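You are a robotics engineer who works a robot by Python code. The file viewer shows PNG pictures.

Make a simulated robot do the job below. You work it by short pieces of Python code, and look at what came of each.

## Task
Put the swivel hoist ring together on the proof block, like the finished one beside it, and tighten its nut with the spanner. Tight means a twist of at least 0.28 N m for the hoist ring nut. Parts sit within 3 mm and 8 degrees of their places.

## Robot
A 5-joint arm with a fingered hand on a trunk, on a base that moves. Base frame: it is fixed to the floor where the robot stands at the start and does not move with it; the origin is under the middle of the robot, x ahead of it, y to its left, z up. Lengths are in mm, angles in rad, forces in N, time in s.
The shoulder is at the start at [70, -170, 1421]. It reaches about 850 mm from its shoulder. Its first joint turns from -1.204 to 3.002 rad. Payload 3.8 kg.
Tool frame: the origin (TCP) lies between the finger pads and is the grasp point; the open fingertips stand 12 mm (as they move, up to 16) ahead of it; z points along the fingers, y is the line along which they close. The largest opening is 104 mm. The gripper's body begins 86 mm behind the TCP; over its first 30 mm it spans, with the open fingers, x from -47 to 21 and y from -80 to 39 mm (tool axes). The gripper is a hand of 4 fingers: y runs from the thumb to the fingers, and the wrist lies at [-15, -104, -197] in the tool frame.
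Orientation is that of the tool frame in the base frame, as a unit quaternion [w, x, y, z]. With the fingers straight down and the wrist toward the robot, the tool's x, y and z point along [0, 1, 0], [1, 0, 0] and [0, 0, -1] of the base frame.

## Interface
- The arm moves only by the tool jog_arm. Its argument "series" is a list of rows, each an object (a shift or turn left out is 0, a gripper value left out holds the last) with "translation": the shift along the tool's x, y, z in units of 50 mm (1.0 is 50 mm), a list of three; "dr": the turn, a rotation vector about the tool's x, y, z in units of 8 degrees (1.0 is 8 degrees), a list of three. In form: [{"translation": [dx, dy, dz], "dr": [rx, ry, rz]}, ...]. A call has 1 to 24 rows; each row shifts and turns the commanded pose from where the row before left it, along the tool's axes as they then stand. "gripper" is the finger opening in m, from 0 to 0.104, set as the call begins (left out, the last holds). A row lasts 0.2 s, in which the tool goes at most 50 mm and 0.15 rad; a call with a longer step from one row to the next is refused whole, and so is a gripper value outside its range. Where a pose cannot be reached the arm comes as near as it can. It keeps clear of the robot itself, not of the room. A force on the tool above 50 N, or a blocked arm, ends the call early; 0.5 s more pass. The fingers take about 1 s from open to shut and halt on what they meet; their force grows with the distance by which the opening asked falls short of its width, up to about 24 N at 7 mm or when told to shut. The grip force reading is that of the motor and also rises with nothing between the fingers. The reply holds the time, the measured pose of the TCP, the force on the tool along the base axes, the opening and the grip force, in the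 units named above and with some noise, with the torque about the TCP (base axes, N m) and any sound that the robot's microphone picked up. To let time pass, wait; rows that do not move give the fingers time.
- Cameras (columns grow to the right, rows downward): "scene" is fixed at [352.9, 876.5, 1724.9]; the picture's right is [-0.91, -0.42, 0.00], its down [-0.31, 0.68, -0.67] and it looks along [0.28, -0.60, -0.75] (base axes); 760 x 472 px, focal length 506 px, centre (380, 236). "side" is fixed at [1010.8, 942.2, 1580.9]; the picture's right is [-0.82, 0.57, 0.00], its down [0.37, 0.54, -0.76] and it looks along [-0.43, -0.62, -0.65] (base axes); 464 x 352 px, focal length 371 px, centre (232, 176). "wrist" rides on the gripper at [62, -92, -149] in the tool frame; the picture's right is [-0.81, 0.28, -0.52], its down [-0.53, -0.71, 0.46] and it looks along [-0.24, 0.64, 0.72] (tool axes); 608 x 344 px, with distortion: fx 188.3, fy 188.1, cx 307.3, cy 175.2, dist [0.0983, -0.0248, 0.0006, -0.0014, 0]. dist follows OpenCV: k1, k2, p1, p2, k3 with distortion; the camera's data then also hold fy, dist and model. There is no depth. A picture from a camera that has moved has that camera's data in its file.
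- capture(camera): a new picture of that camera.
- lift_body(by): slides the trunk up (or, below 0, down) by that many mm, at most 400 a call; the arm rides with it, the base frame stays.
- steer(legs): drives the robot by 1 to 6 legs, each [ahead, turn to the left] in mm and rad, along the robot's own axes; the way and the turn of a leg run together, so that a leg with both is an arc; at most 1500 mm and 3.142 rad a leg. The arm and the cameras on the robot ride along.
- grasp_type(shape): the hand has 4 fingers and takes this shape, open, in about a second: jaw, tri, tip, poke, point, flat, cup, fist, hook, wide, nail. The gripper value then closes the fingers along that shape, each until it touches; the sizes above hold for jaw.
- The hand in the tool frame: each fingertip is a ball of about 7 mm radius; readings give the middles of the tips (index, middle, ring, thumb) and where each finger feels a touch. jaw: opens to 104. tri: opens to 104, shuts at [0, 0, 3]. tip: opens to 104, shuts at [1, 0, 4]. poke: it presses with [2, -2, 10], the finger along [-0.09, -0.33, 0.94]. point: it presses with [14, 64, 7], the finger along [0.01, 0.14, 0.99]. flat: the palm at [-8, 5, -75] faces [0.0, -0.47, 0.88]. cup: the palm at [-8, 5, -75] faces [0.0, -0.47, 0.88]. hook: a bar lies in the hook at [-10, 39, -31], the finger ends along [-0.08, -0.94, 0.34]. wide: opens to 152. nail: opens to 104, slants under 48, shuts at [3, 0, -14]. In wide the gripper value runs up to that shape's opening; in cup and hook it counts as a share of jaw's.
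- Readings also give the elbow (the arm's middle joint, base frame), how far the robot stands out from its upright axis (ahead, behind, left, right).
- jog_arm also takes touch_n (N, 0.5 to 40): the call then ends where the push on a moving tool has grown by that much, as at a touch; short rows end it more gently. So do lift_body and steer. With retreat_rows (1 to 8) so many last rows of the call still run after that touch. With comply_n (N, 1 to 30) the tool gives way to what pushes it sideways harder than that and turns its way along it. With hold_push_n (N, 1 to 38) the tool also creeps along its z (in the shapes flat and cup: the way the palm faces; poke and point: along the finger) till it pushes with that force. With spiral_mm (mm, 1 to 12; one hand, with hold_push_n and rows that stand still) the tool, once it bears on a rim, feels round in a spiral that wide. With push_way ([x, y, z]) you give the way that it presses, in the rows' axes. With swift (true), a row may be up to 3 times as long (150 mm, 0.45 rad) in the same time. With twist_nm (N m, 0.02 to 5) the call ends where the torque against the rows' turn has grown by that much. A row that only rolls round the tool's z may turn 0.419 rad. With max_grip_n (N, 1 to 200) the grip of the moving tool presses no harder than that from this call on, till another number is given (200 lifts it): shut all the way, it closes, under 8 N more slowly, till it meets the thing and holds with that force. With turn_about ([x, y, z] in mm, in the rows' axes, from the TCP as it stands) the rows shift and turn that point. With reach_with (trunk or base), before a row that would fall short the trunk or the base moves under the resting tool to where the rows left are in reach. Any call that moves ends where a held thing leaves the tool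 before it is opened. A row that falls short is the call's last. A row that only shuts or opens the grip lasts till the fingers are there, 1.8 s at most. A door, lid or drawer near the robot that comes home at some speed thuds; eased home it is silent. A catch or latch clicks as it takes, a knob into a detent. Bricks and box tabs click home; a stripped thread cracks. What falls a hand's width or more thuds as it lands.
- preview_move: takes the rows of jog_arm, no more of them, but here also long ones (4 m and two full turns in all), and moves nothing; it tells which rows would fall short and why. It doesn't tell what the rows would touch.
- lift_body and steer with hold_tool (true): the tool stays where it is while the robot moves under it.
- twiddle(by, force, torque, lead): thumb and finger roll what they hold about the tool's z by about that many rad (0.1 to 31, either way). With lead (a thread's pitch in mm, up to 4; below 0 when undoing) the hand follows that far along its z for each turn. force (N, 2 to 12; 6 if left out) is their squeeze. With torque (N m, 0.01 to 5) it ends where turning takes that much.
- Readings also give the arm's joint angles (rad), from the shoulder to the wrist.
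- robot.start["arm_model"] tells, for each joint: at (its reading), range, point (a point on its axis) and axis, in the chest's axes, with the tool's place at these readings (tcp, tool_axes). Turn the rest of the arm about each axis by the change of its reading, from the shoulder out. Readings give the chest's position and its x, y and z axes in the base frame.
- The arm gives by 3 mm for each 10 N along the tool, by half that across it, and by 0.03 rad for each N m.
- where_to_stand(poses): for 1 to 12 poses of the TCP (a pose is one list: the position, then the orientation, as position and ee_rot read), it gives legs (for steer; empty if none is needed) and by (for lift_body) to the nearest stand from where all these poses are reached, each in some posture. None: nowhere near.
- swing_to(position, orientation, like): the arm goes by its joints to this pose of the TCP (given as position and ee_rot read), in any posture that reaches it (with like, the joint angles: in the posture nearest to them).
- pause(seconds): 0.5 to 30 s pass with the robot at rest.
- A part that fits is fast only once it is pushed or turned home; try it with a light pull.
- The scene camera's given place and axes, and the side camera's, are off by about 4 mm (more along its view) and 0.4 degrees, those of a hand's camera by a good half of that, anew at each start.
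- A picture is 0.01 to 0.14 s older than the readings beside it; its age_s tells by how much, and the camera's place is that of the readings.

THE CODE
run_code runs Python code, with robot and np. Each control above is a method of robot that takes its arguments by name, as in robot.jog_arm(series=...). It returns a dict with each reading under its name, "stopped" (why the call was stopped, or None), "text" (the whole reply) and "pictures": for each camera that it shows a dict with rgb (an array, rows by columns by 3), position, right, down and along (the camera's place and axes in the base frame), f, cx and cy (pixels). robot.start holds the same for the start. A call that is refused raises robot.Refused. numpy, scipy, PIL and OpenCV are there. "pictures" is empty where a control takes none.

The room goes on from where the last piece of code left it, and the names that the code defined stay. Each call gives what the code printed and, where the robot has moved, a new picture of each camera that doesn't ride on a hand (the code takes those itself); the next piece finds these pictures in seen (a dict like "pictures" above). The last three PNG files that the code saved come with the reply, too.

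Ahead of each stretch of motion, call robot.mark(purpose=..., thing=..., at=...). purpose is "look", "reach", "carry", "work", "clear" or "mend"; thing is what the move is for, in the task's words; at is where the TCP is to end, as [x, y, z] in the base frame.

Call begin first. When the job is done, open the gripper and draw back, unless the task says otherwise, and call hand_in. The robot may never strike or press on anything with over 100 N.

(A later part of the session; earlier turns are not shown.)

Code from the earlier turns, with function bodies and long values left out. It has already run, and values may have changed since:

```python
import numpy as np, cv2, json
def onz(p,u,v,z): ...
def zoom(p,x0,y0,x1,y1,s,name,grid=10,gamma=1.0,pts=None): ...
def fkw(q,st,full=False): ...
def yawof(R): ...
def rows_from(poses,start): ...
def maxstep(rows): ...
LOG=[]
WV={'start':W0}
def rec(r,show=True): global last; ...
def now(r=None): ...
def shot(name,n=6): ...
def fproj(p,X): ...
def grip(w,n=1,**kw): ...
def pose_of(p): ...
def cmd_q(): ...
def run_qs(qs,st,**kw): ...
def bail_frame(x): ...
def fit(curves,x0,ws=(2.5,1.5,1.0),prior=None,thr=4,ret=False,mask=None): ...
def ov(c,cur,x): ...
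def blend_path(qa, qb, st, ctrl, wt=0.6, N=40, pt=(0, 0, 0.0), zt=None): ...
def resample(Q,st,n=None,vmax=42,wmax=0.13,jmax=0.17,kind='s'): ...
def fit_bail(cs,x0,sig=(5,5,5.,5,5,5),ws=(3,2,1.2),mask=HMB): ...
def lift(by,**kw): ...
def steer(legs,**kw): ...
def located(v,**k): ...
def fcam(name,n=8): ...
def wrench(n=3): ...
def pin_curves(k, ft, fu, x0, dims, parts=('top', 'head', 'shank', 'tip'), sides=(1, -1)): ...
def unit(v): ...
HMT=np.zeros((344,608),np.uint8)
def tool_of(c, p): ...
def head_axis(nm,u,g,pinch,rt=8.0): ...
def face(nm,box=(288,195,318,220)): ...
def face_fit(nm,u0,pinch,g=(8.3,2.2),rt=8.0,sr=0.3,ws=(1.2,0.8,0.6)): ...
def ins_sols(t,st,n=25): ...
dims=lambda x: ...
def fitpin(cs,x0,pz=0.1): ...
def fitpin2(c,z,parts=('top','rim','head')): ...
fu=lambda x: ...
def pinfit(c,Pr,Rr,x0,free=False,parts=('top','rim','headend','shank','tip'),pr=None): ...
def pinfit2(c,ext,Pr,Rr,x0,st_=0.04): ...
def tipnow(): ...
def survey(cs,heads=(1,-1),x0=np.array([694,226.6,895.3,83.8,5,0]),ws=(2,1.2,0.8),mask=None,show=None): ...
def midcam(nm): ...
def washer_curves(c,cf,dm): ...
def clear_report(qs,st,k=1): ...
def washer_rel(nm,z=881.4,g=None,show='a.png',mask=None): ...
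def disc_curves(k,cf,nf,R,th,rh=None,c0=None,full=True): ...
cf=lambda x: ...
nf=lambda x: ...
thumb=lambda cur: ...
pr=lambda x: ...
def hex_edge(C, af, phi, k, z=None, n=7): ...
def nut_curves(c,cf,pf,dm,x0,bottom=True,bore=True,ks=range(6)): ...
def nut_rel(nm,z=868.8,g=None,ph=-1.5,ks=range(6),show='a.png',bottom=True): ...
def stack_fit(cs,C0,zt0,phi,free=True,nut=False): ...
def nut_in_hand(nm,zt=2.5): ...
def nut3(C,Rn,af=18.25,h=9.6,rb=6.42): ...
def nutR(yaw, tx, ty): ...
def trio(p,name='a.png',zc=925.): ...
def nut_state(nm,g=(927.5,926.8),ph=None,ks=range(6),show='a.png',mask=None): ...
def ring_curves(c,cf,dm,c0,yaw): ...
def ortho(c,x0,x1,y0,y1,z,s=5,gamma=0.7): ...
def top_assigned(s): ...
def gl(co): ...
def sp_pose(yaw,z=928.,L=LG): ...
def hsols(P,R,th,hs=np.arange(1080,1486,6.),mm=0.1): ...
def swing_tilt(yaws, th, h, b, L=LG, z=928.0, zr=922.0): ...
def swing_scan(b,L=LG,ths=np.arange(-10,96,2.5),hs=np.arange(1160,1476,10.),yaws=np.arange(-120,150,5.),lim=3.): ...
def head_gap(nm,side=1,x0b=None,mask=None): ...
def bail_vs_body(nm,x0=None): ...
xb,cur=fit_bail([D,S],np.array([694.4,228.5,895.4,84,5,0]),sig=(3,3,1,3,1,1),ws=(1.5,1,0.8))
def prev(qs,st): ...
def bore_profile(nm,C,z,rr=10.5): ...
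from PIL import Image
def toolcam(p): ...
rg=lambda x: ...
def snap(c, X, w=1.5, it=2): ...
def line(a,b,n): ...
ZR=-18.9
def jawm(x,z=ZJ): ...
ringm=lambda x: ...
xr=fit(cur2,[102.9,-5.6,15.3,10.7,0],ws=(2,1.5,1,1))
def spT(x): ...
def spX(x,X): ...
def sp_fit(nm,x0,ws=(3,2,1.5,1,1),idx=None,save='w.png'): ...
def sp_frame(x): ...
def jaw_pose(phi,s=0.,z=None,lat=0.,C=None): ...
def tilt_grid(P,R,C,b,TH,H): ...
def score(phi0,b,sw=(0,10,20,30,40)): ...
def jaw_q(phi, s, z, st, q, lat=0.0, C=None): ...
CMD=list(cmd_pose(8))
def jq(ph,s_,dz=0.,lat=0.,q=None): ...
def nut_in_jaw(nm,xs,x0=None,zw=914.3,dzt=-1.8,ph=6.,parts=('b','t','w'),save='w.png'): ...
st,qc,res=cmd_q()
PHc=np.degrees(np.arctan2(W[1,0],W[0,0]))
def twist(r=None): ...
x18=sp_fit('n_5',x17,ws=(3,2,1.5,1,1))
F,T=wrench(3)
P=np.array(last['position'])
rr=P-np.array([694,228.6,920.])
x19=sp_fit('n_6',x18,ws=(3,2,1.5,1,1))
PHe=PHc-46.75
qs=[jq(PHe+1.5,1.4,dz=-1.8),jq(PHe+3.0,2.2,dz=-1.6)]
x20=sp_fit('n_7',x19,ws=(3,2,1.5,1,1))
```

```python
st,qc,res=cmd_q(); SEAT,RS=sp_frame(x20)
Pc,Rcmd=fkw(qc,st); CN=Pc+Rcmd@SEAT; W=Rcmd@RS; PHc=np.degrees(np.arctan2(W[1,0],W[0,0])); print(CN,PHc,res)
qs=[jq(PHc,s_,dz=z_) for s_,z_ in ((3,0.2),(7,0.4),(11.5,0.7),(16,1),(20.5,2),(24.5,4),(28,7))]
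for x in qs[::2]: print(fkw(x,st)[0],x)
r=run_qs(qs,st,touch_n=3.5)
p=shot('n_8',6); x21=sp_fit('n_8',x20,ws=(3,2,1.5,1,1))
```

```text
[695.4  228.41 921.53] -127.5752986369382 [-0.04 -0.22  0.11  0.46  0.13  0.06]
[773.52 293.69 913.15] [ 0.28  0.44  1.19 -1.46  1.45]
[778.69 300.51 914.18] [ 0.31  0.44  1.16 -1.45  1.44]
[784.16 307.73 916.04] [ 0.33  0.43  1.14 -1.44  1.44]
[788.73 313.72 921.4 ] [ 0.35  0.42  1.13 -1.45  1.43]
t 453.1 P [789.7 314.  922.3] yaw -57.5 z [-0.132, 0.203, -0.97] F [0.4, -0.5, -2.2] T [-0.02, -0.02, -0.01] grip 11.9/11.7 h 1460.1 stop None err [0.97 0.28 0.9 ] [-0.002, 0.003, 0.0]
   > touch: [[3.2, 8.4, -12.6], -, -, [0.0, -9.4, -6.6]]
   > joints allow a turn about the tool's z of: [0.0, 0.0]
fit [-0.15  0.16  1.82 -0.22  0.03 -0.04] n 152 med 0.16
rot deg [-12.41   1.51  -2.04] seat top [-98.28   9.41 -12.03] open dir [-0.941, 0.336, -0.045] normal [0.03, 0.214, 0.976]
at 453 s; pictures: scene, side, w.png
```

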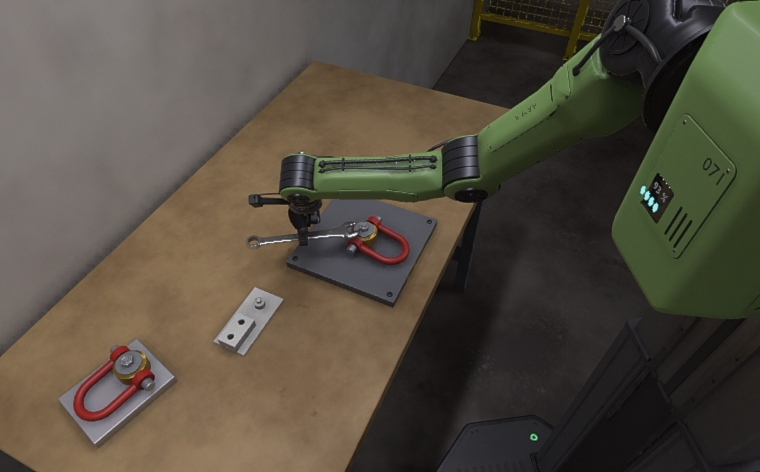

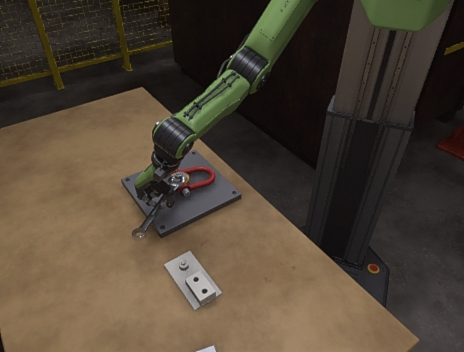

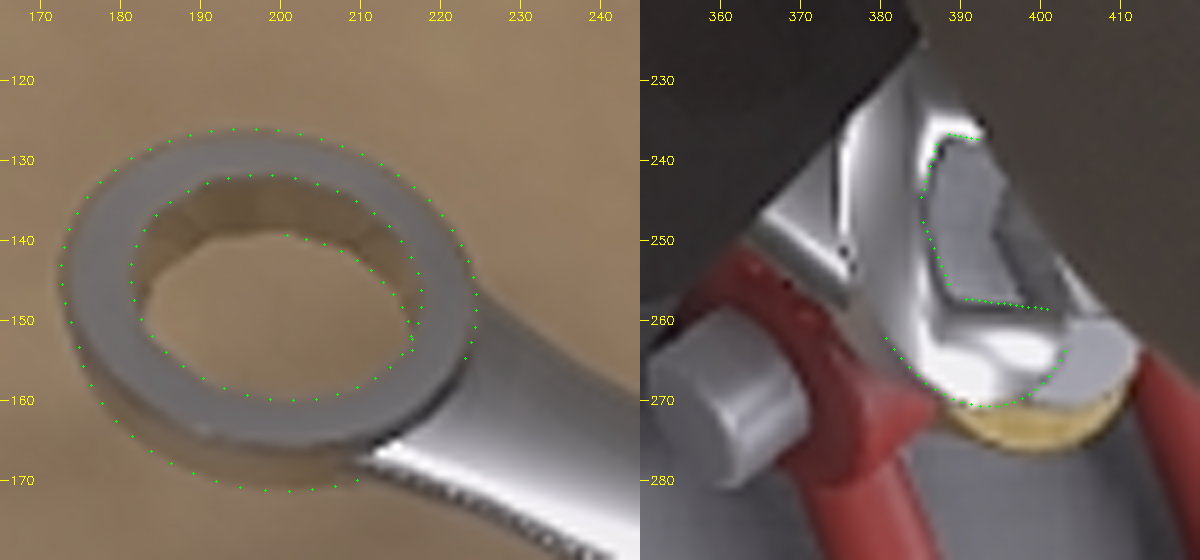

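```python
st,qc,res=cmd_q(); SEAT,RS=sp_frame(x21); RINGT=spX(x21,np.array([xr[0],xr[1],ZR+6]))
qpick=np.array([-0.872,1.967,1.646,0.119,1.727])
Pa=fkw(qc,st)[0]; Pb=fkw(qpick,st)[0]; print(Pa,Pb)
Qb=blend_path(qc,qpick,st,[Pa,Pa+[0,8,70],Pb+[-5,10,-50],Pb],wt=3.0)
qs=resample(Qb,st,n=24); print(maxstep(rows_from([fkw(x,st) for x in qs],CMD))); print(prev(qs,st))
for x in qs[::2]+qs[-1:]:
    p_,R_,pts=fkw(x,st,True); print('P',p_.round(),'z',R_[:,2],'yaw',round(yawof(R_)),'jaw',(p_+R_@SEAT).round(),'ring',(p_+R_@RINGT).round(),'q',x)
```

```text
[788.74 313.77 921.38] [ 780.4   282.31 1108.95]
(np.float64(15.583450553174835), np.float64(0.11449818972434384))
every row is in reach
P [789. 315. 933.] z [-0.13  0.19 -0.97] yaw -55 jaw [715. 249. 938.] ring [869. 378. 948.] q [ 0.33  0.43  1.19 -1.48  1.4 ]
P [787. 315. 962.] z [-0.12  0.15 -0.98] yaw -48 jaw [722. 241. 967.] ring [859. 387. 978.] q [ 0.28  0.46  1.35 -1.53  1.31]
P [785. 312. 991.] z [-0.06  0.1  -0.99] yaw -40 jaw [730. 229. 995.] ring [ 844.  394. 1009.] q [ 0.21  0.5   1.53 -1.53  1.23]
P [ 783.  307. 1014.] z [ 0.04  0.07 -1.  ] yaw -31 jaw [ 741.  217. 1014.] ring [ 827.  398. 1035.] q [ 0.1   0.55  1.69 -1.45  1.18]
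P [ 781.  302. 1032.] z [ 0.17  0.07 -0.98] yaw -22 jaw [ 754.  207. 1028.] ring [ 807.  398. 1056.] q [-0.03  0.64  1.82 -1.28  1.18]
P [ 779.  295. 1049.] z [ 0.28  0.11 -0.95] yaw -12 jaw [ 770.  197. 1044.] ring [ 784.  395. 1075.] q [-0.18  0.76  1.9  -1.05  1.23]
P [ 776.  288. 1067.] z [ 0.34  0.16 -0.93] yaw 0 jaw [ 788.  190. 1063.] ring [ 758.  386. 1090.] q [-0.34  0.95  1.93 -0.8   1.31]
P [ 773.  283. 1082.] z [ 0.32  0.19 -0.93] yaw 14 jaw [ 806.  190. 1083.] ring [ 733.  376. 1101.] q [-0.48  1.17  1.91 -0.56  1.4 ]
P [ 772.  279. 1093.] z [ 0.26  0.19 -0.95] yaw 26 jaw [ 823.  195. 1099.] ring [ 715.  364. 1108.] q [-0.59  1.39  1.87 -0.35  1.49]
P [ 773.  277. 1100.] z [ 0.17  0.15 -0.97] yaw 36 jaw [ 838.  202. 1109.] ring [ 704.  352. 1112.] q [-0.7   1.6   1.8  -0.17  1.58]
P [ 777.  277. 1105.] z [ 0.09  0.09 -0.99] yaw 43 jaw [ 851.  212. 1114.] ring [ 699.  344. 1117.] q [-0.78  1.78  1.73 -0.03  1.65]
P [ 780.  280. 1108.] z [ 0.03  0.02 -1.  ] yaw 48 jaw [ 859.  222. 1117.] ring [ 698.  341. 1120.] q [-0.85  1.92  1.67  0.08  1.71]
P [ 780.  282. 1109.] z [ 0. -0. -1.] yaw 50 jaw [ 862.  227. 1117.] ring [ 697.  341. 1121.] q [-0.87  1.97  1.65  0.12  1.73]
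at 453 s; pictures: scene, side
```

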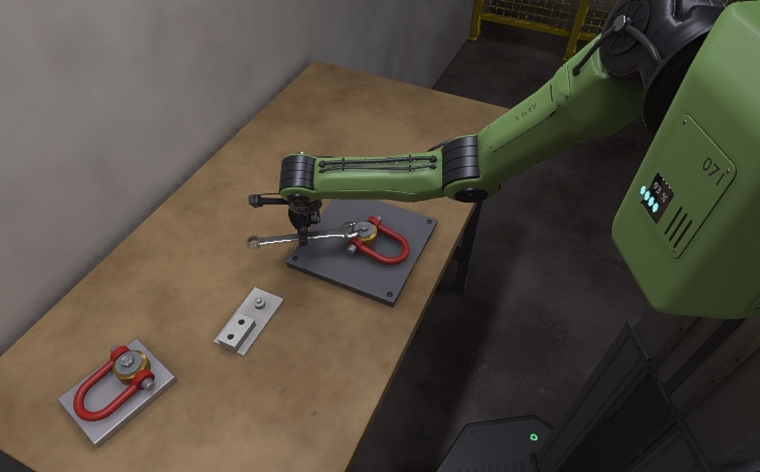

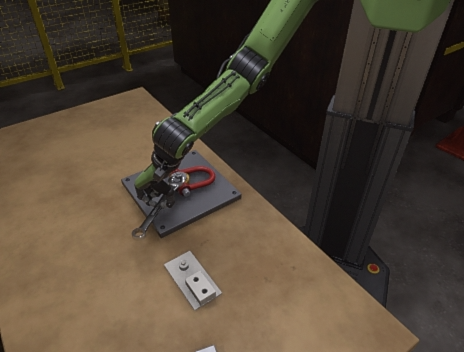

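```python
robot.mark(purpose='carry',thing='spanner',at=[670,777,856])
r=run_qs(qs,st)
p=shot('n_9',8); x22=sp_fit('n_9',x21,ws=(3,2,1.5,1,1))
S=fcam('scene',8); D=fcam('side',8)
a=zoom(WV['k_12'],100,255,220,344,7,None,grid=10,gamma=0.9); b=zoom(p,100,255,220,344,7,None,grid=10,gamma=0.9)
Image.fromarray(np.hstack([a,b])).save('w2.png')
a=zoom(S,335,205,420,275,10,None,grid=10,gamma=0.8); b=zoom(S,90,335,175,405,10,None,grid=10,gamma=0.8)
Image.fromarray(np.hstack([a,b])).save('s.png')
```

```text
t 458.3 P [ 781.   282.5 1109.4] yaw 49.8 z [-0.001, -0.002, -1.0] F [-1.0, 0.9, -1.6] T [0.01, 0.0, 0.01] grip 11.9/12.3 h 1461.2 stop None err [0.6  0.19 0.45] [0.0, 0.002, -0.006]
   > touch: [[1.7, 7.8, -11.6], -, -, [0.2, -9.9, -6.2]]
   > joints allow a turn about the tool's z of: [0.0, 0.0]
fit [-0.09  0.78  2.76 -0.23  0.05 -0.04] n 152 med 0.23
rot deg [-13.28   2.72  -2.16] seat top [-98.22  10.41  -9.13] open dir [-0.94, 0.339, -0.03] normal [0.051, 0.229, 0.972]
at 458 s; pictures: scene, side, w.png, w2.png, s.png
```

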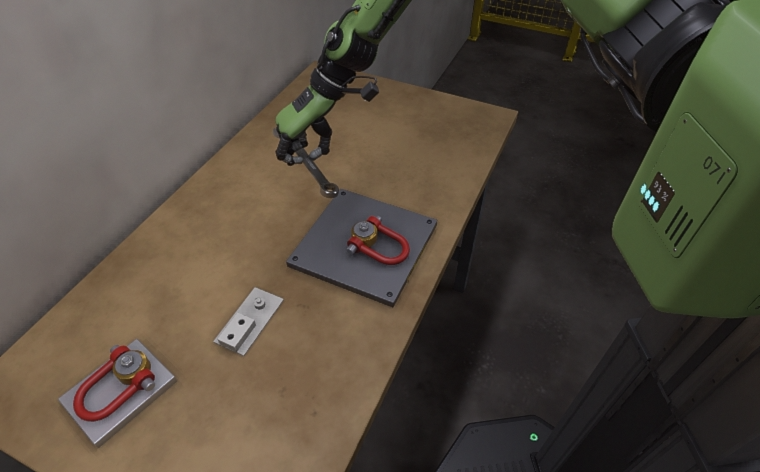

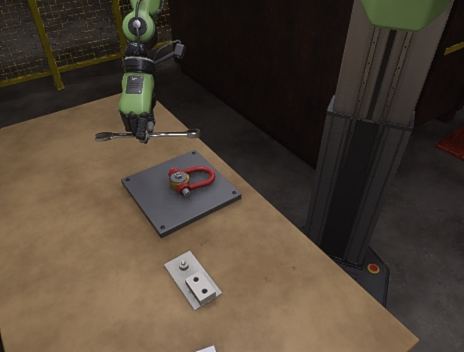

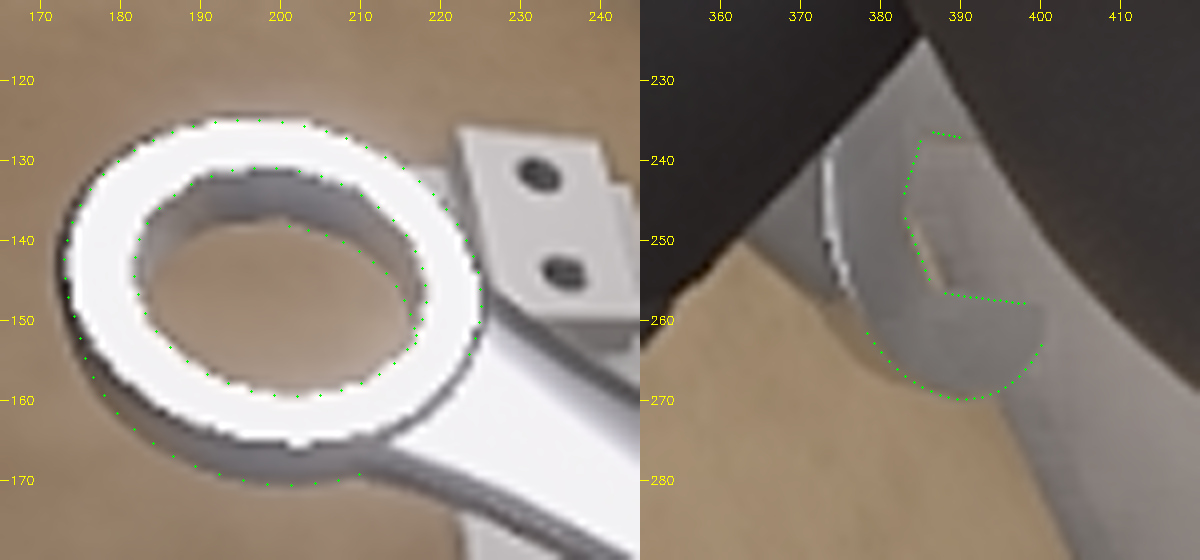

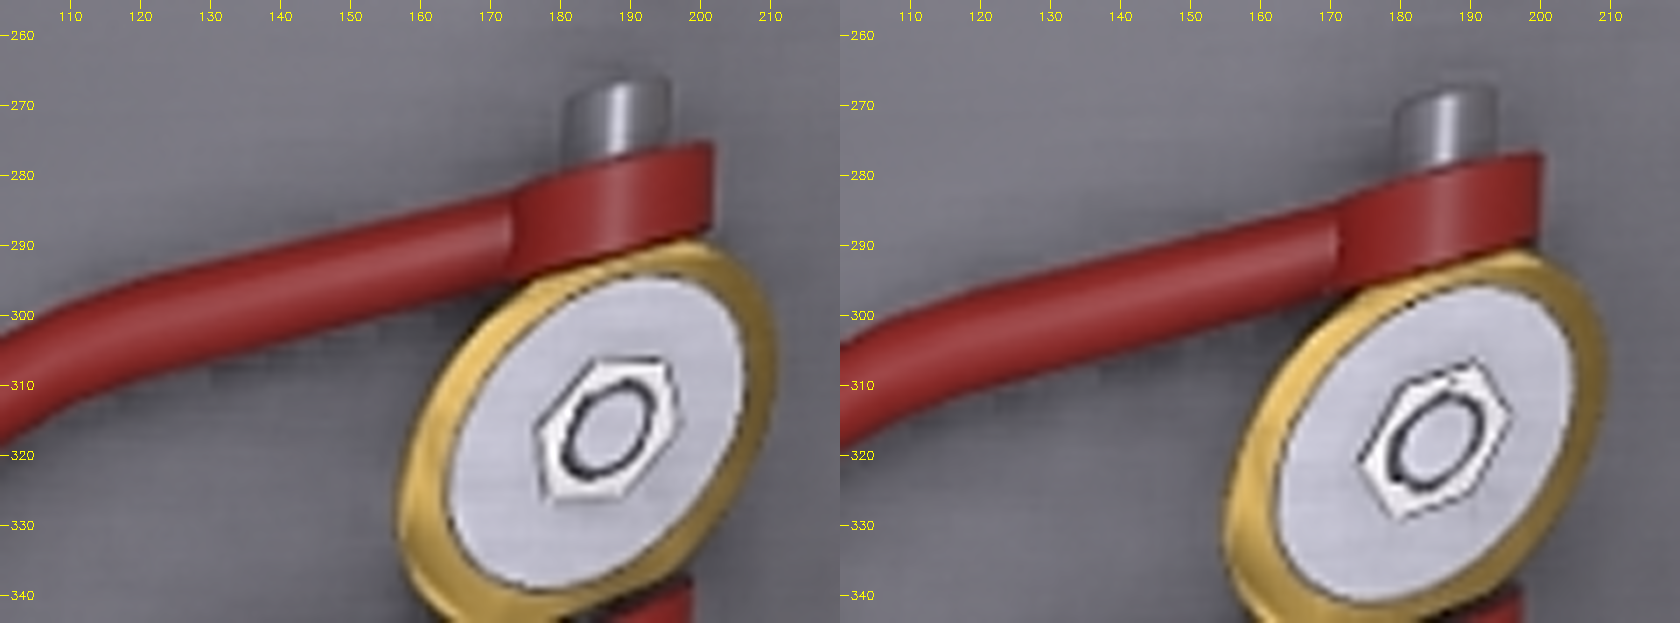

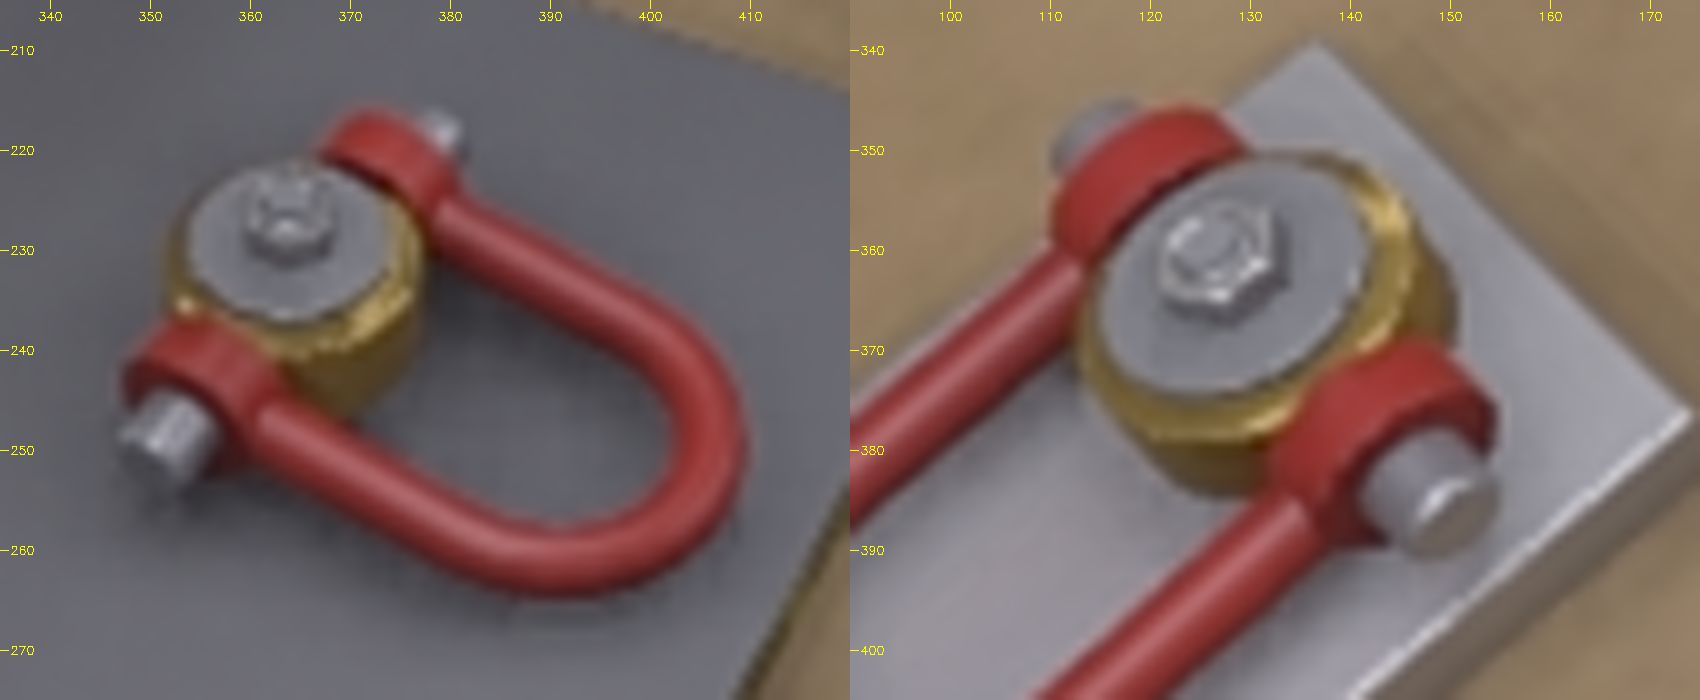

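```python
r=lift(-185)
p=shot('n_10',3); x23=sp_fit('n_10',x22,ws=(3,2,1.5,1,1),save=None)
r=steer([[0,float(np.radians(78.8)-now()[0][2])]])
p=shot('n_11',6); x24=sp_fit('n_11',x23,ws=(3,2,1.5,1,1))
P,R=pose_of(p); print('ring',P+R@spX(x24,np.array([xr[0],xr[1],ZR+6])),'seat',P+R@sp_frame(x24)[0])
Image.fromarray(p['rgb']).resize((1216,688),Image.LANCZOS).save('w2.png')
```

```text
t 460.7 P [782.1 281.7 922.7] yaw 50.0 z [0.001, -0.003, -1.0] F [-0.1, 0.1, -1.2] T [0.03, 0.0, -0.01] grip 11.0/12.0 h 1274.5 stop None err [ 1.7  -0.61 -1.25] [-0.0, 0.0, -0.002]
   > touch: [[2.9, 10.3, -12.1], -, -, [1.0, -10.2, -8.2]]
fit [ 0.19  1.51  3.41 -0.14  0.1  -0.06] n 154 med 0.23
rot deg [-8.08  5.9  -3.34] seat top [-97.44  13.86  -2.17] open dir [-0.93, 0.365, 0.05] normal [0.106, 0.137, 0.985]
t 463.5 P [679.3 773.3 923.4] yaw 95.4 z [0.004, 0.0, -1.0] F [-0.4, -0.7, -1.9] T [0.01, 0.0, 0.0] grip 11.9/11.8 h 1275.0 stop None err [ 1.45  1.96 -1.05] [0.001, -0.001, -0.001]
   > touch: [[2.0, 9.4, -12.6], -, -, [0.3, -9.5, -8.6]]
   chest [144.6, 403.1, 1275.0] 78.05970341979993
fit [-0.12  1.61  3.24 -0.17  0.11 -0.05] n 156 med 0.19
rot deg [-9.85  6.57 -3.08] seat top [-97.76  13.61  -1.46] open dir [-0.931, 0.362, 0.051] normal [0.118, 0.167, 0.979]
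ring [579.79 754.13 942.93] seat [774.78 796.65 921.34]
at 463 s; pictures: scene, side, w.png, w2.png
```

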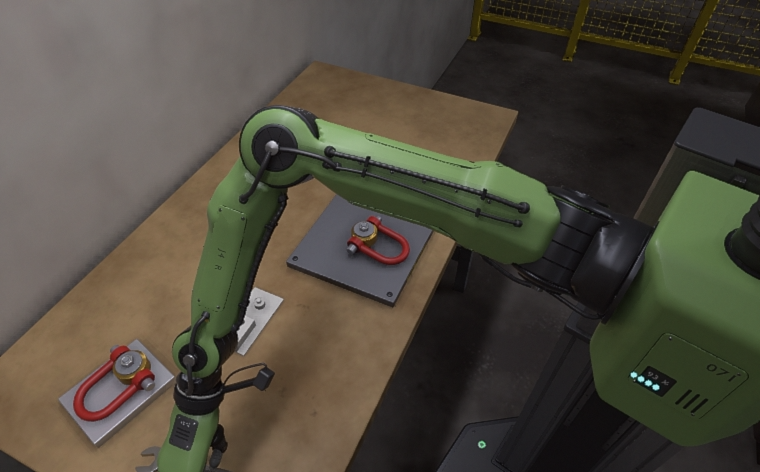

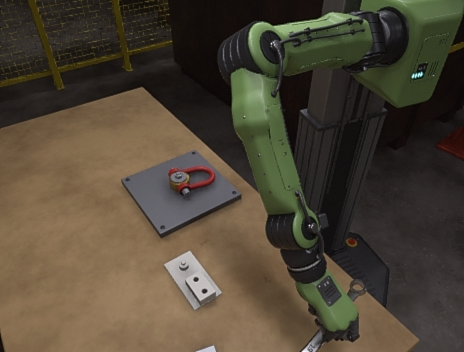

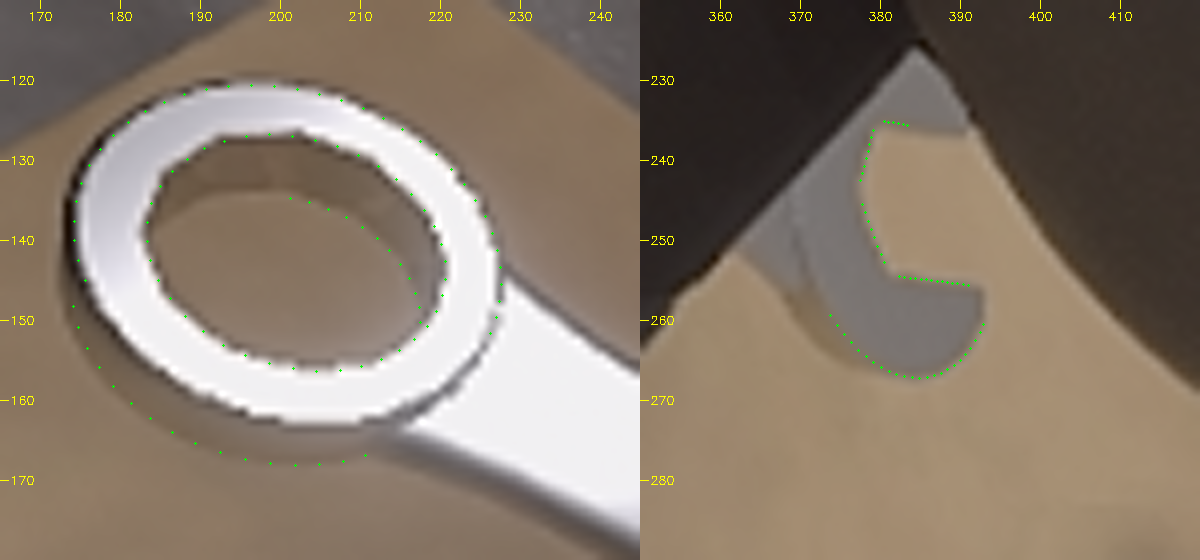

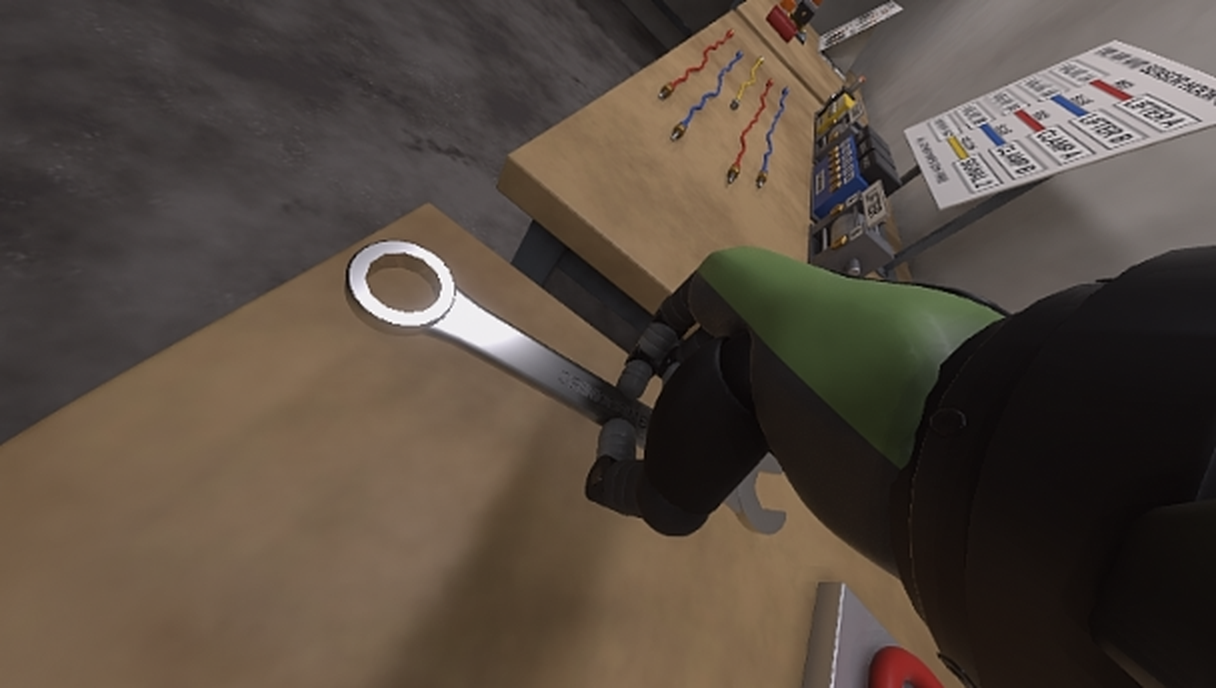

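```python
r=lift(-68,touch_n=3)
p=shot('n_12',6); x25=sp_fit('n_12',np.r_[x24[:3]*0.6,-0.05,0,x24[5]],ws=(4,3,2,1.5,1))
print(r['fingertips'])
```

```text
t 468.3 P [679.3 771.8 859.1] yaw 95.4 z [0.006, 0.0, -1.0] F [-0.8, -0.2, -1.8] T [-0.04, 0.0, 0.03] grip 12.4/11.8 h 1211.8 stop the force on the tool changed by as much as was asked; the commanded pose is now the measured one err [0. 0. 0.] [0.0, 0.0, 0.0]
   > touch: [[1.8, 8.7, -13.7], -, -, [0.2, -9.4, -6.7]]
   > stopped: the force on the tool changed by as much as was asked; the commanded pose is now the measured one
fit [-0.84  0.69  2.05 -0.23  0.02 -0.06] n 153 med 0.2
rot deg [-13.15   0.99  -3.27] seat top [-98.69  11.93 -13.09] open dir [-0.933, 0.354, -0.06] normal [0.024, 0.227, 0.974]
[[3.6, 13.5, -13.2], [-7.9, -1.3, -57.9], [-24.4, -3.9, -66.2], [2.2, -15.0, -14.8]]
at 468 s; pictures: scene, side, w.png
```

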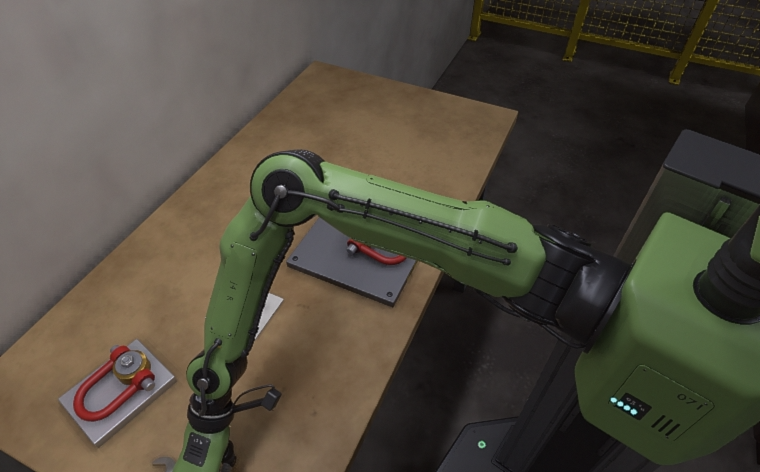

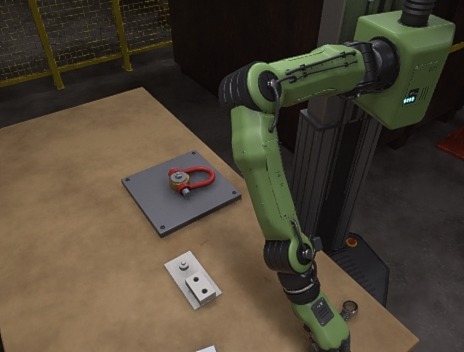

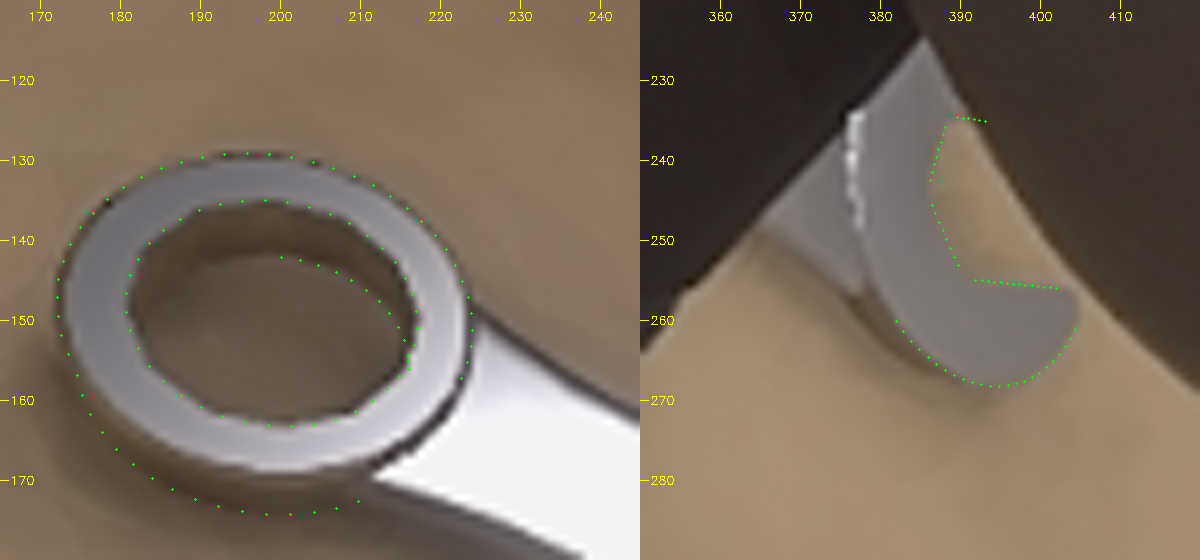

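```python
robot.mark(purpose='clear',thing='spanner',at=[679,772,1010])
r=grip(0.036,2)
p=shot('n_13',4); zoom(p,160,100,440,300,4,'w.png',grid=20,gamma=0.7)
print(r['text'])
```

```text
t 469.8 P [679.  771.6 859.1] yaw 95.4 z [0.006, 0.0, -1.0] F [0.4, -0.3, 0.1] T [-0.02, 0.01, 0.03] grip 36.1/0.0 h 1211.9 stop None
   > mean force: [0.31, 0.04, -0.29]
   > joints allow a turn about the tool's z of: [0.0, 0.0]
   tips [[2.3, 25.4, -14.1], [-8.0, -3.9, -48.2], [-24.7, -6.7, -56.1], [0.8, -26.8, -15.5]]
clock: 469.8
position: [679.0, 771.6, 859.1]
ee_rot: [0.003, -0.047, 0.999, 0.0]
force: [0.4, -0.3, 0.1]
mean force: [0.31, 0.04, -0.29]
ft_torque: [-0.02, 0.01, 0.03]
grip_width: 36.1
gripper_force: 0.0
shape: nail
fingertips: [[2.3, 25.4, -14.1], [-8.0, -3.9, -48.2], [-24.7, -6.7, -56.1], [0.8, -26.8, -15.5]]
joint angles: [-0.871, 1.965, 0.0, 1.644, 0.0, 0.119, 1.726]
elbow: [654.1, 486.6, 1270.0]
joints allow a turn about the tool's z of: [0.0, 0.0]
trunk travel left (down, up): [-663.0, 277.0]
robot x, y, heading: [145.8, 403.2, 1.357]
stands out: [534.0, 272.0, 309.0, 564.0]
chest position: [143.8, 404.0, 1211.9]
chest axes: [[0.2073, 0.9783, 0.0], [-0.9783, 0.2073, 0.0003], [0.0003, 0.0, 1.0]]
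at 470 s; pictures: scene, side, w.png
```

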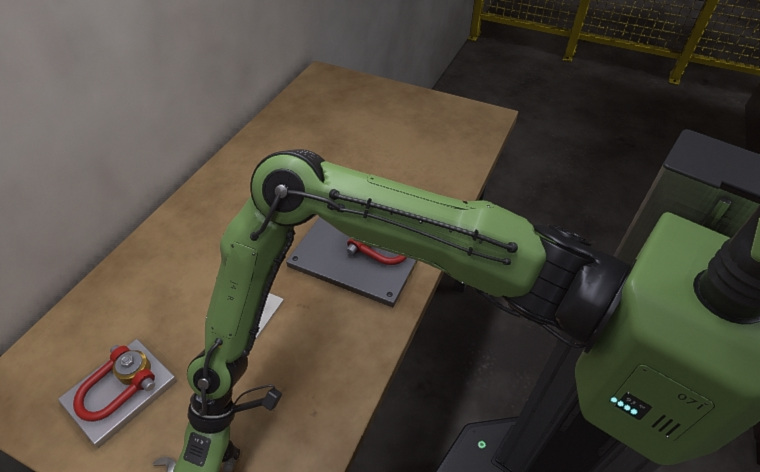

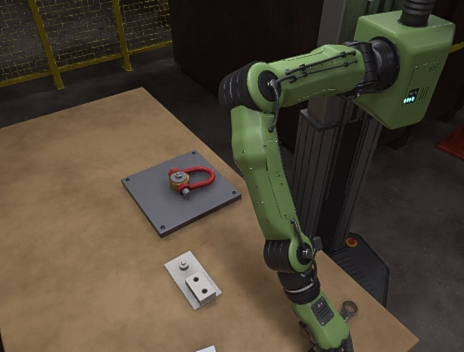

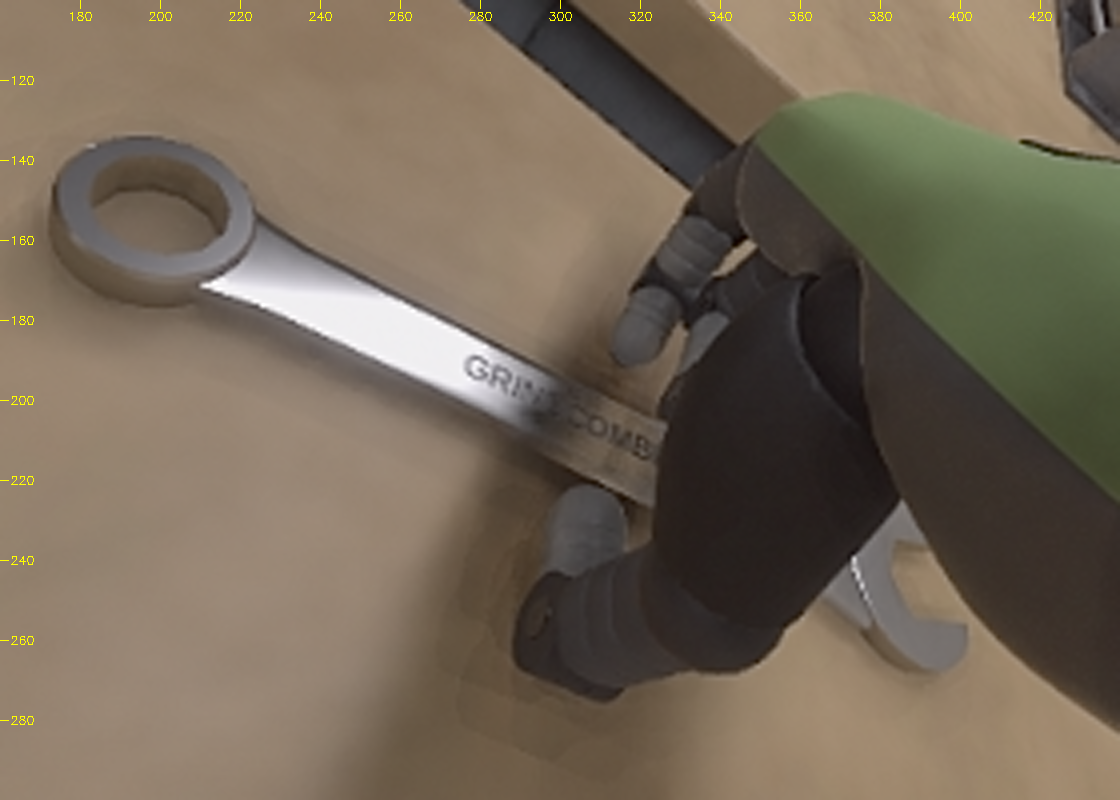

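```python
r=lift(180)
p=shot('n_14',8); S=fcam('scene',12); D=fcam('side',12)
c=midcam('n_14')
Image.fromarray(p['rgb']).resize((1216,688),Image.LANCZOS).save('w.png')
print(xb)
xbf,curb=fit_bail([S,D],xb,sig=(3,3,1,2,2,2),ws=(2,1.2,0.8))
a=zoom(S,335,205,420,275,10,None,grid=10,gamma=0.8,pts=ov(S,curb,xbf)); b=zoom(D,160,155,228,211,12.5,None,grid=10,gamma=0.8,pts=ov(D,curb,xbf))
Image.fromarray(np.hstack([a,b])).save('s.png')
print(bail_frame(xbf))
```

```text
t 472.4 P [ 677.9  771.8 1038.8] yaw 95.4 z [0.006, 0.0, -1.0] F [0.4, -0.1, 0.3] T [0.02, 0.0, 0.02] grip 36.1/0.2 h 1390.9 stop None err [-1.4  0.  -0.3] [0.0, 0.0, 0.0]
[693.94 228.17 895.35  83.6    5.24   0.02]
fit [693.84 227.98 895.27  83.41   5.21   0.03] n 428 med 0.14
(array([693.84, 227.98, 895.27]), array([[ 0.99,  0.11, -0.09],
       [-0.11,  0.99,  0.01],
       [ 0.09,  0.  ,  1.  ]]))
at 472 s; pictures: scene, side, w.png, s.png
```

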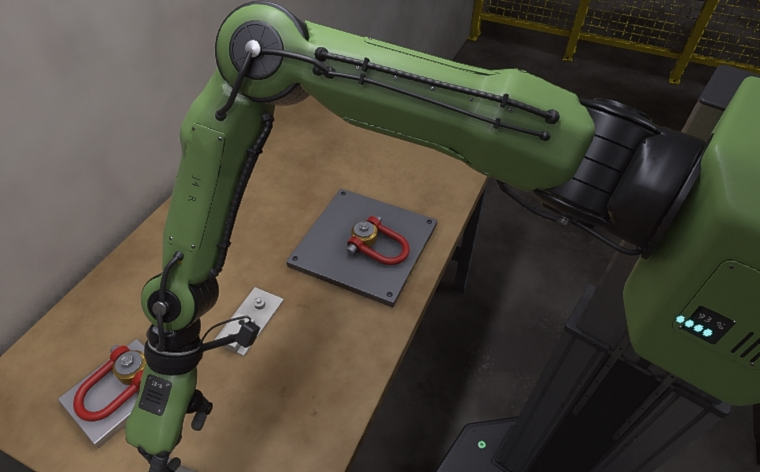

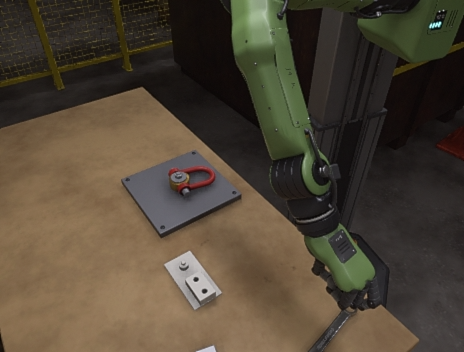

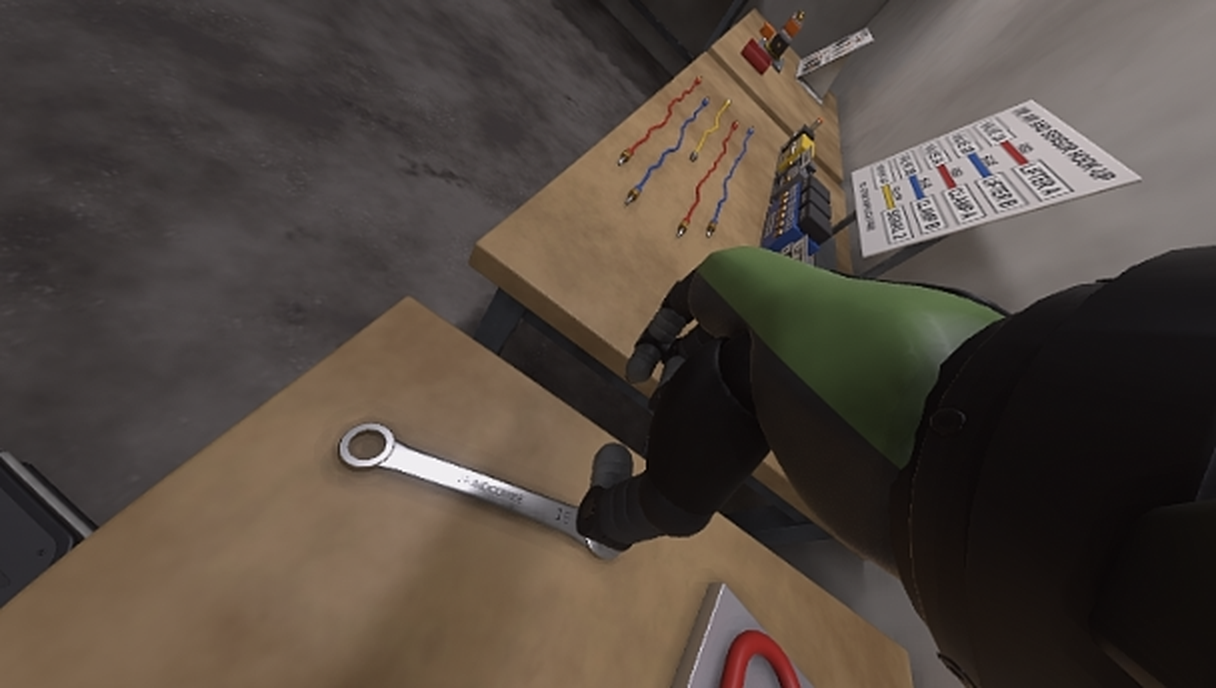

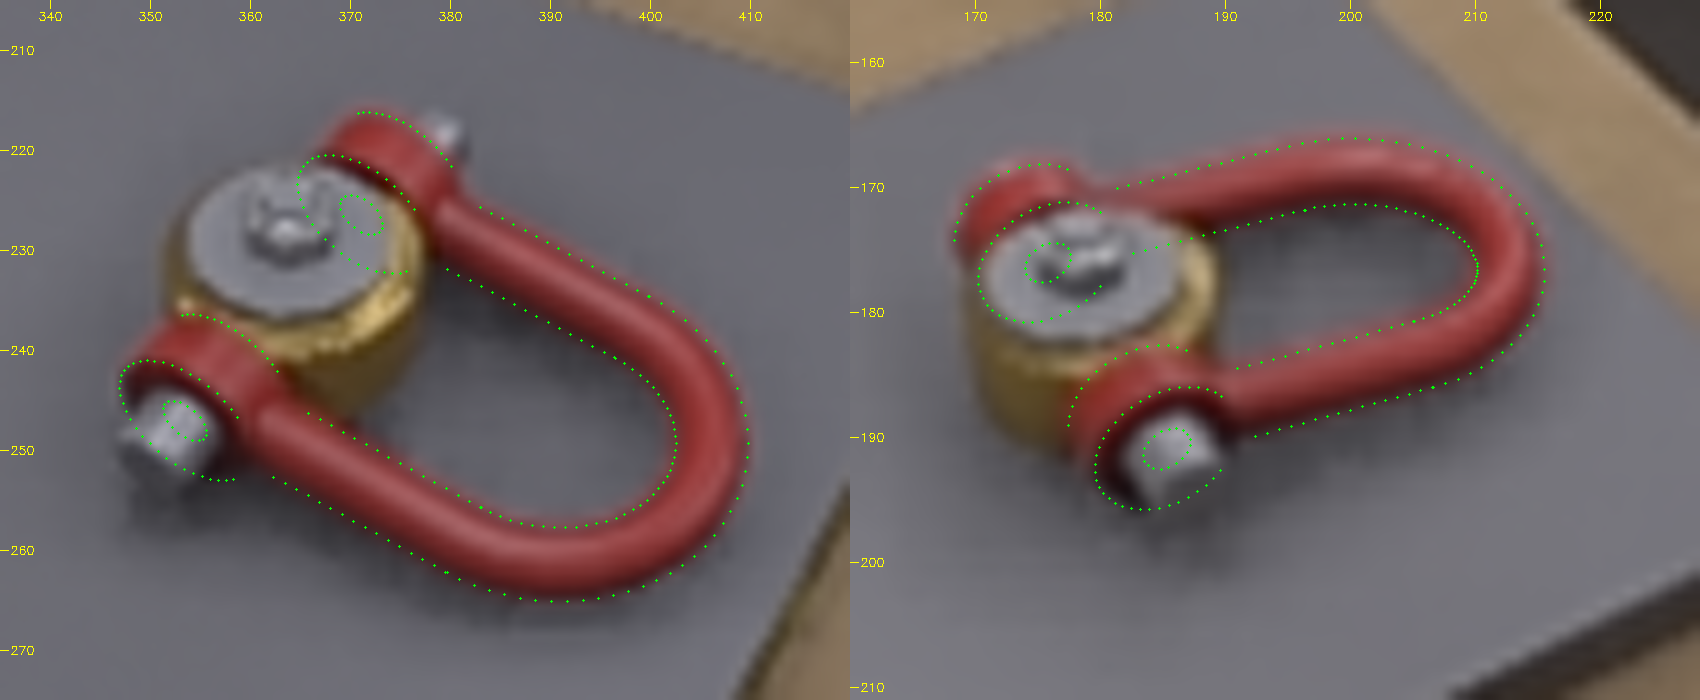

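```python
o,Rb=bail_frame(xbf); ims=[]
for side in (1,-1):
    ax=Rb[:,1]*side; x0=o+57.45*ax
    cp=pin_curves(S,lambda x:o+x[0]*ax,lambda x:-ax,np.array([57.45]),lambda x:(9,14.8,5,41.5),parts=('top','rim','head'))
    cp0=pin_curves(S,lambda x:o+x[0]*ax,lambda x:-ax,np.array([57.45]),lambda x:(9,14.8,5,41.5),parts=('rim',),sides=())
    xp=fit(cp0,[57.45],ws=(1.5,1),thr=2)
    uv=fproj(S,x0[None])[0].astype(int)
    ims.append(zoom(S,uv[0]-12,uv[1]-12,uv[0]+12,uv[1]+12,20,None,gamma=0.7,pts=ov(S,cp,np.array([57.45]))))
Image.fromarray(np.hstack(ims)).save('s.png')
try:
    im=head_gap('n_9',1,xbf); Image.fromarray(im).save('w2.png')
except Exception as e: print(e)
c=midcam('n_14'); ring=onz(c,183,222.5,872); sh=onz(c,282,257.5,867); print('ring',ring,'shank yaw',np.degrees(np.arctan2(*(sh-ring)[1::-1])))
mid=ring[:2]+100*unit(sh-ring)[:2]; print('middle',mid,'off by',np.linalg.norm(mid-np.array([668.5,773.4])))
print([ (L_['clock'],[l for l in L_['text'].split('\n') if 'sound' in l or 'hear' in l]) for L_ in LOG if 'sound' in L_['text'] or 'hear' in L_['text']])
print('max force reading',max(np.linalg.norm(L_['force']) for L_ in LOG if 'force' in L_))
```

```text
fit [59.66] n 15 med 0.19
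fit [56.57] n 9 med 0.12
fit [695.62 226.93 895.27  82.38  -1.92   0.03] n 109 med 0.2
fit [700.81 286.68 895.31] n 49 med 0.14
n_9 head top from face 17.3 from stud 58.7
ring [578.89 750.28 872.  ] shank yaw 11.779979360131874
middle [676.73 770.69] off by 8.668632308252704
[]
max force reading 12.872839624573903
at 472 s; pictures: s.png, w2.png
```

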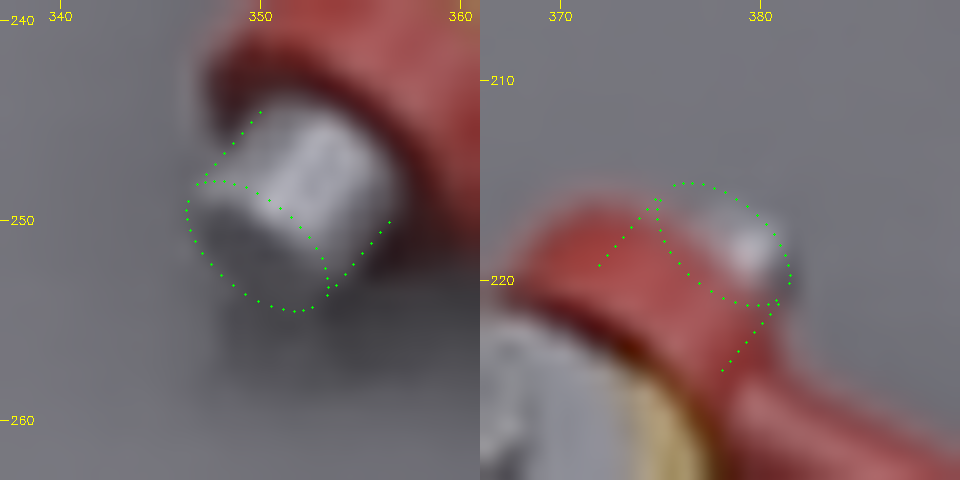

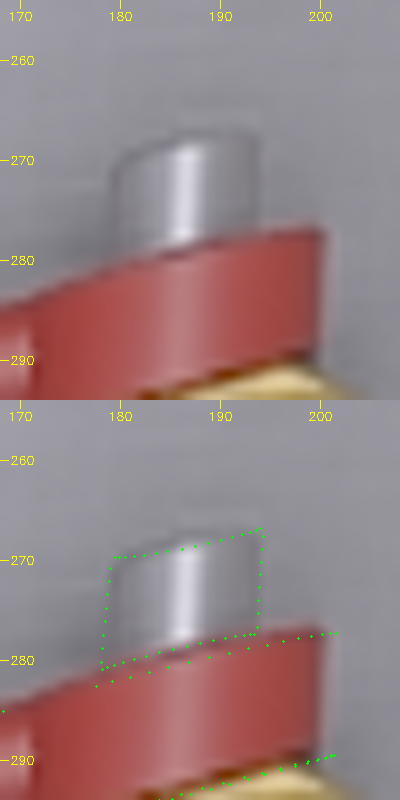

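```python
c=located('n_9',mask=HMT); ax=Rb[:,1]
h=onz(c,186.6,267.4,904.2); e=onz(c,186,278.6,912.); e2=onz(c,185.2,292.8,912.); st_=onz(c,185.2,318,926.8)
print('head end',(h-st_)@ax,'eye outer',(e-st_)@ax,'eye inner',(e2-st_)@ax,'head-eye',(h-e)@ax)
ims=[]
for nm in ('n_8','n_7','n_6'):
    ims.append(zoom(WV[nm],330,240,390,295,10,None,gamma=0.6))
Image.fromarray(np.hstack(ims)).save('w.png')
print([k for k in WV.keys()][-70:])
```

```text
n_9 shift [ 0.09 -0.25  2.77] turn [ 4.54 -2.09  0.28] n [60, 53, 0, 21, 40, 0, 40, 0] med 0.12
head end 57.695099657392525 eye outer 43.11853276375983 eye inner 26.57270022469825 head-eye 14.576566893632702
['v_11', 'v_12', 'p_1', 'p_2', 'p_3', 'p_4', 'p_5', 'p_6', 'p_7', 'p_8', 'p_9', 'p_10', 'i_1', 'i_2', 'i_3', 'i_4', 'i_5', 'i_6', 'i_7', 'i_8', 'i_9', 'i_10', 'q_1', 'q_2', 'q_3', 'q_4', 'q_5', 'j_1', 'j_2', 'j_3', 'j_4', 'j_5', 'w_1', 'w_2', 'w_3', 'w_4', 'w_5', 'w_6', 'w_7', 'n_1', 'n_2', 'n_3', 'n_4', 'n_5', 'n_6', 'n_7', 'n_8', 'n_9', 'n_10', 'm_1', 'm_2', 'm_3', 'm_4', 'k_1', 'k_2', 'k_3', 'k_4', 'k_5', 'k_6', 'k_7', 'k_8', 'k_9', 'k_10', 'k_11', 'k_12', 'n_0', 'n_11', 'n_12', 'n_13', 'n_14']
at 472 s; pictures: w.png
```

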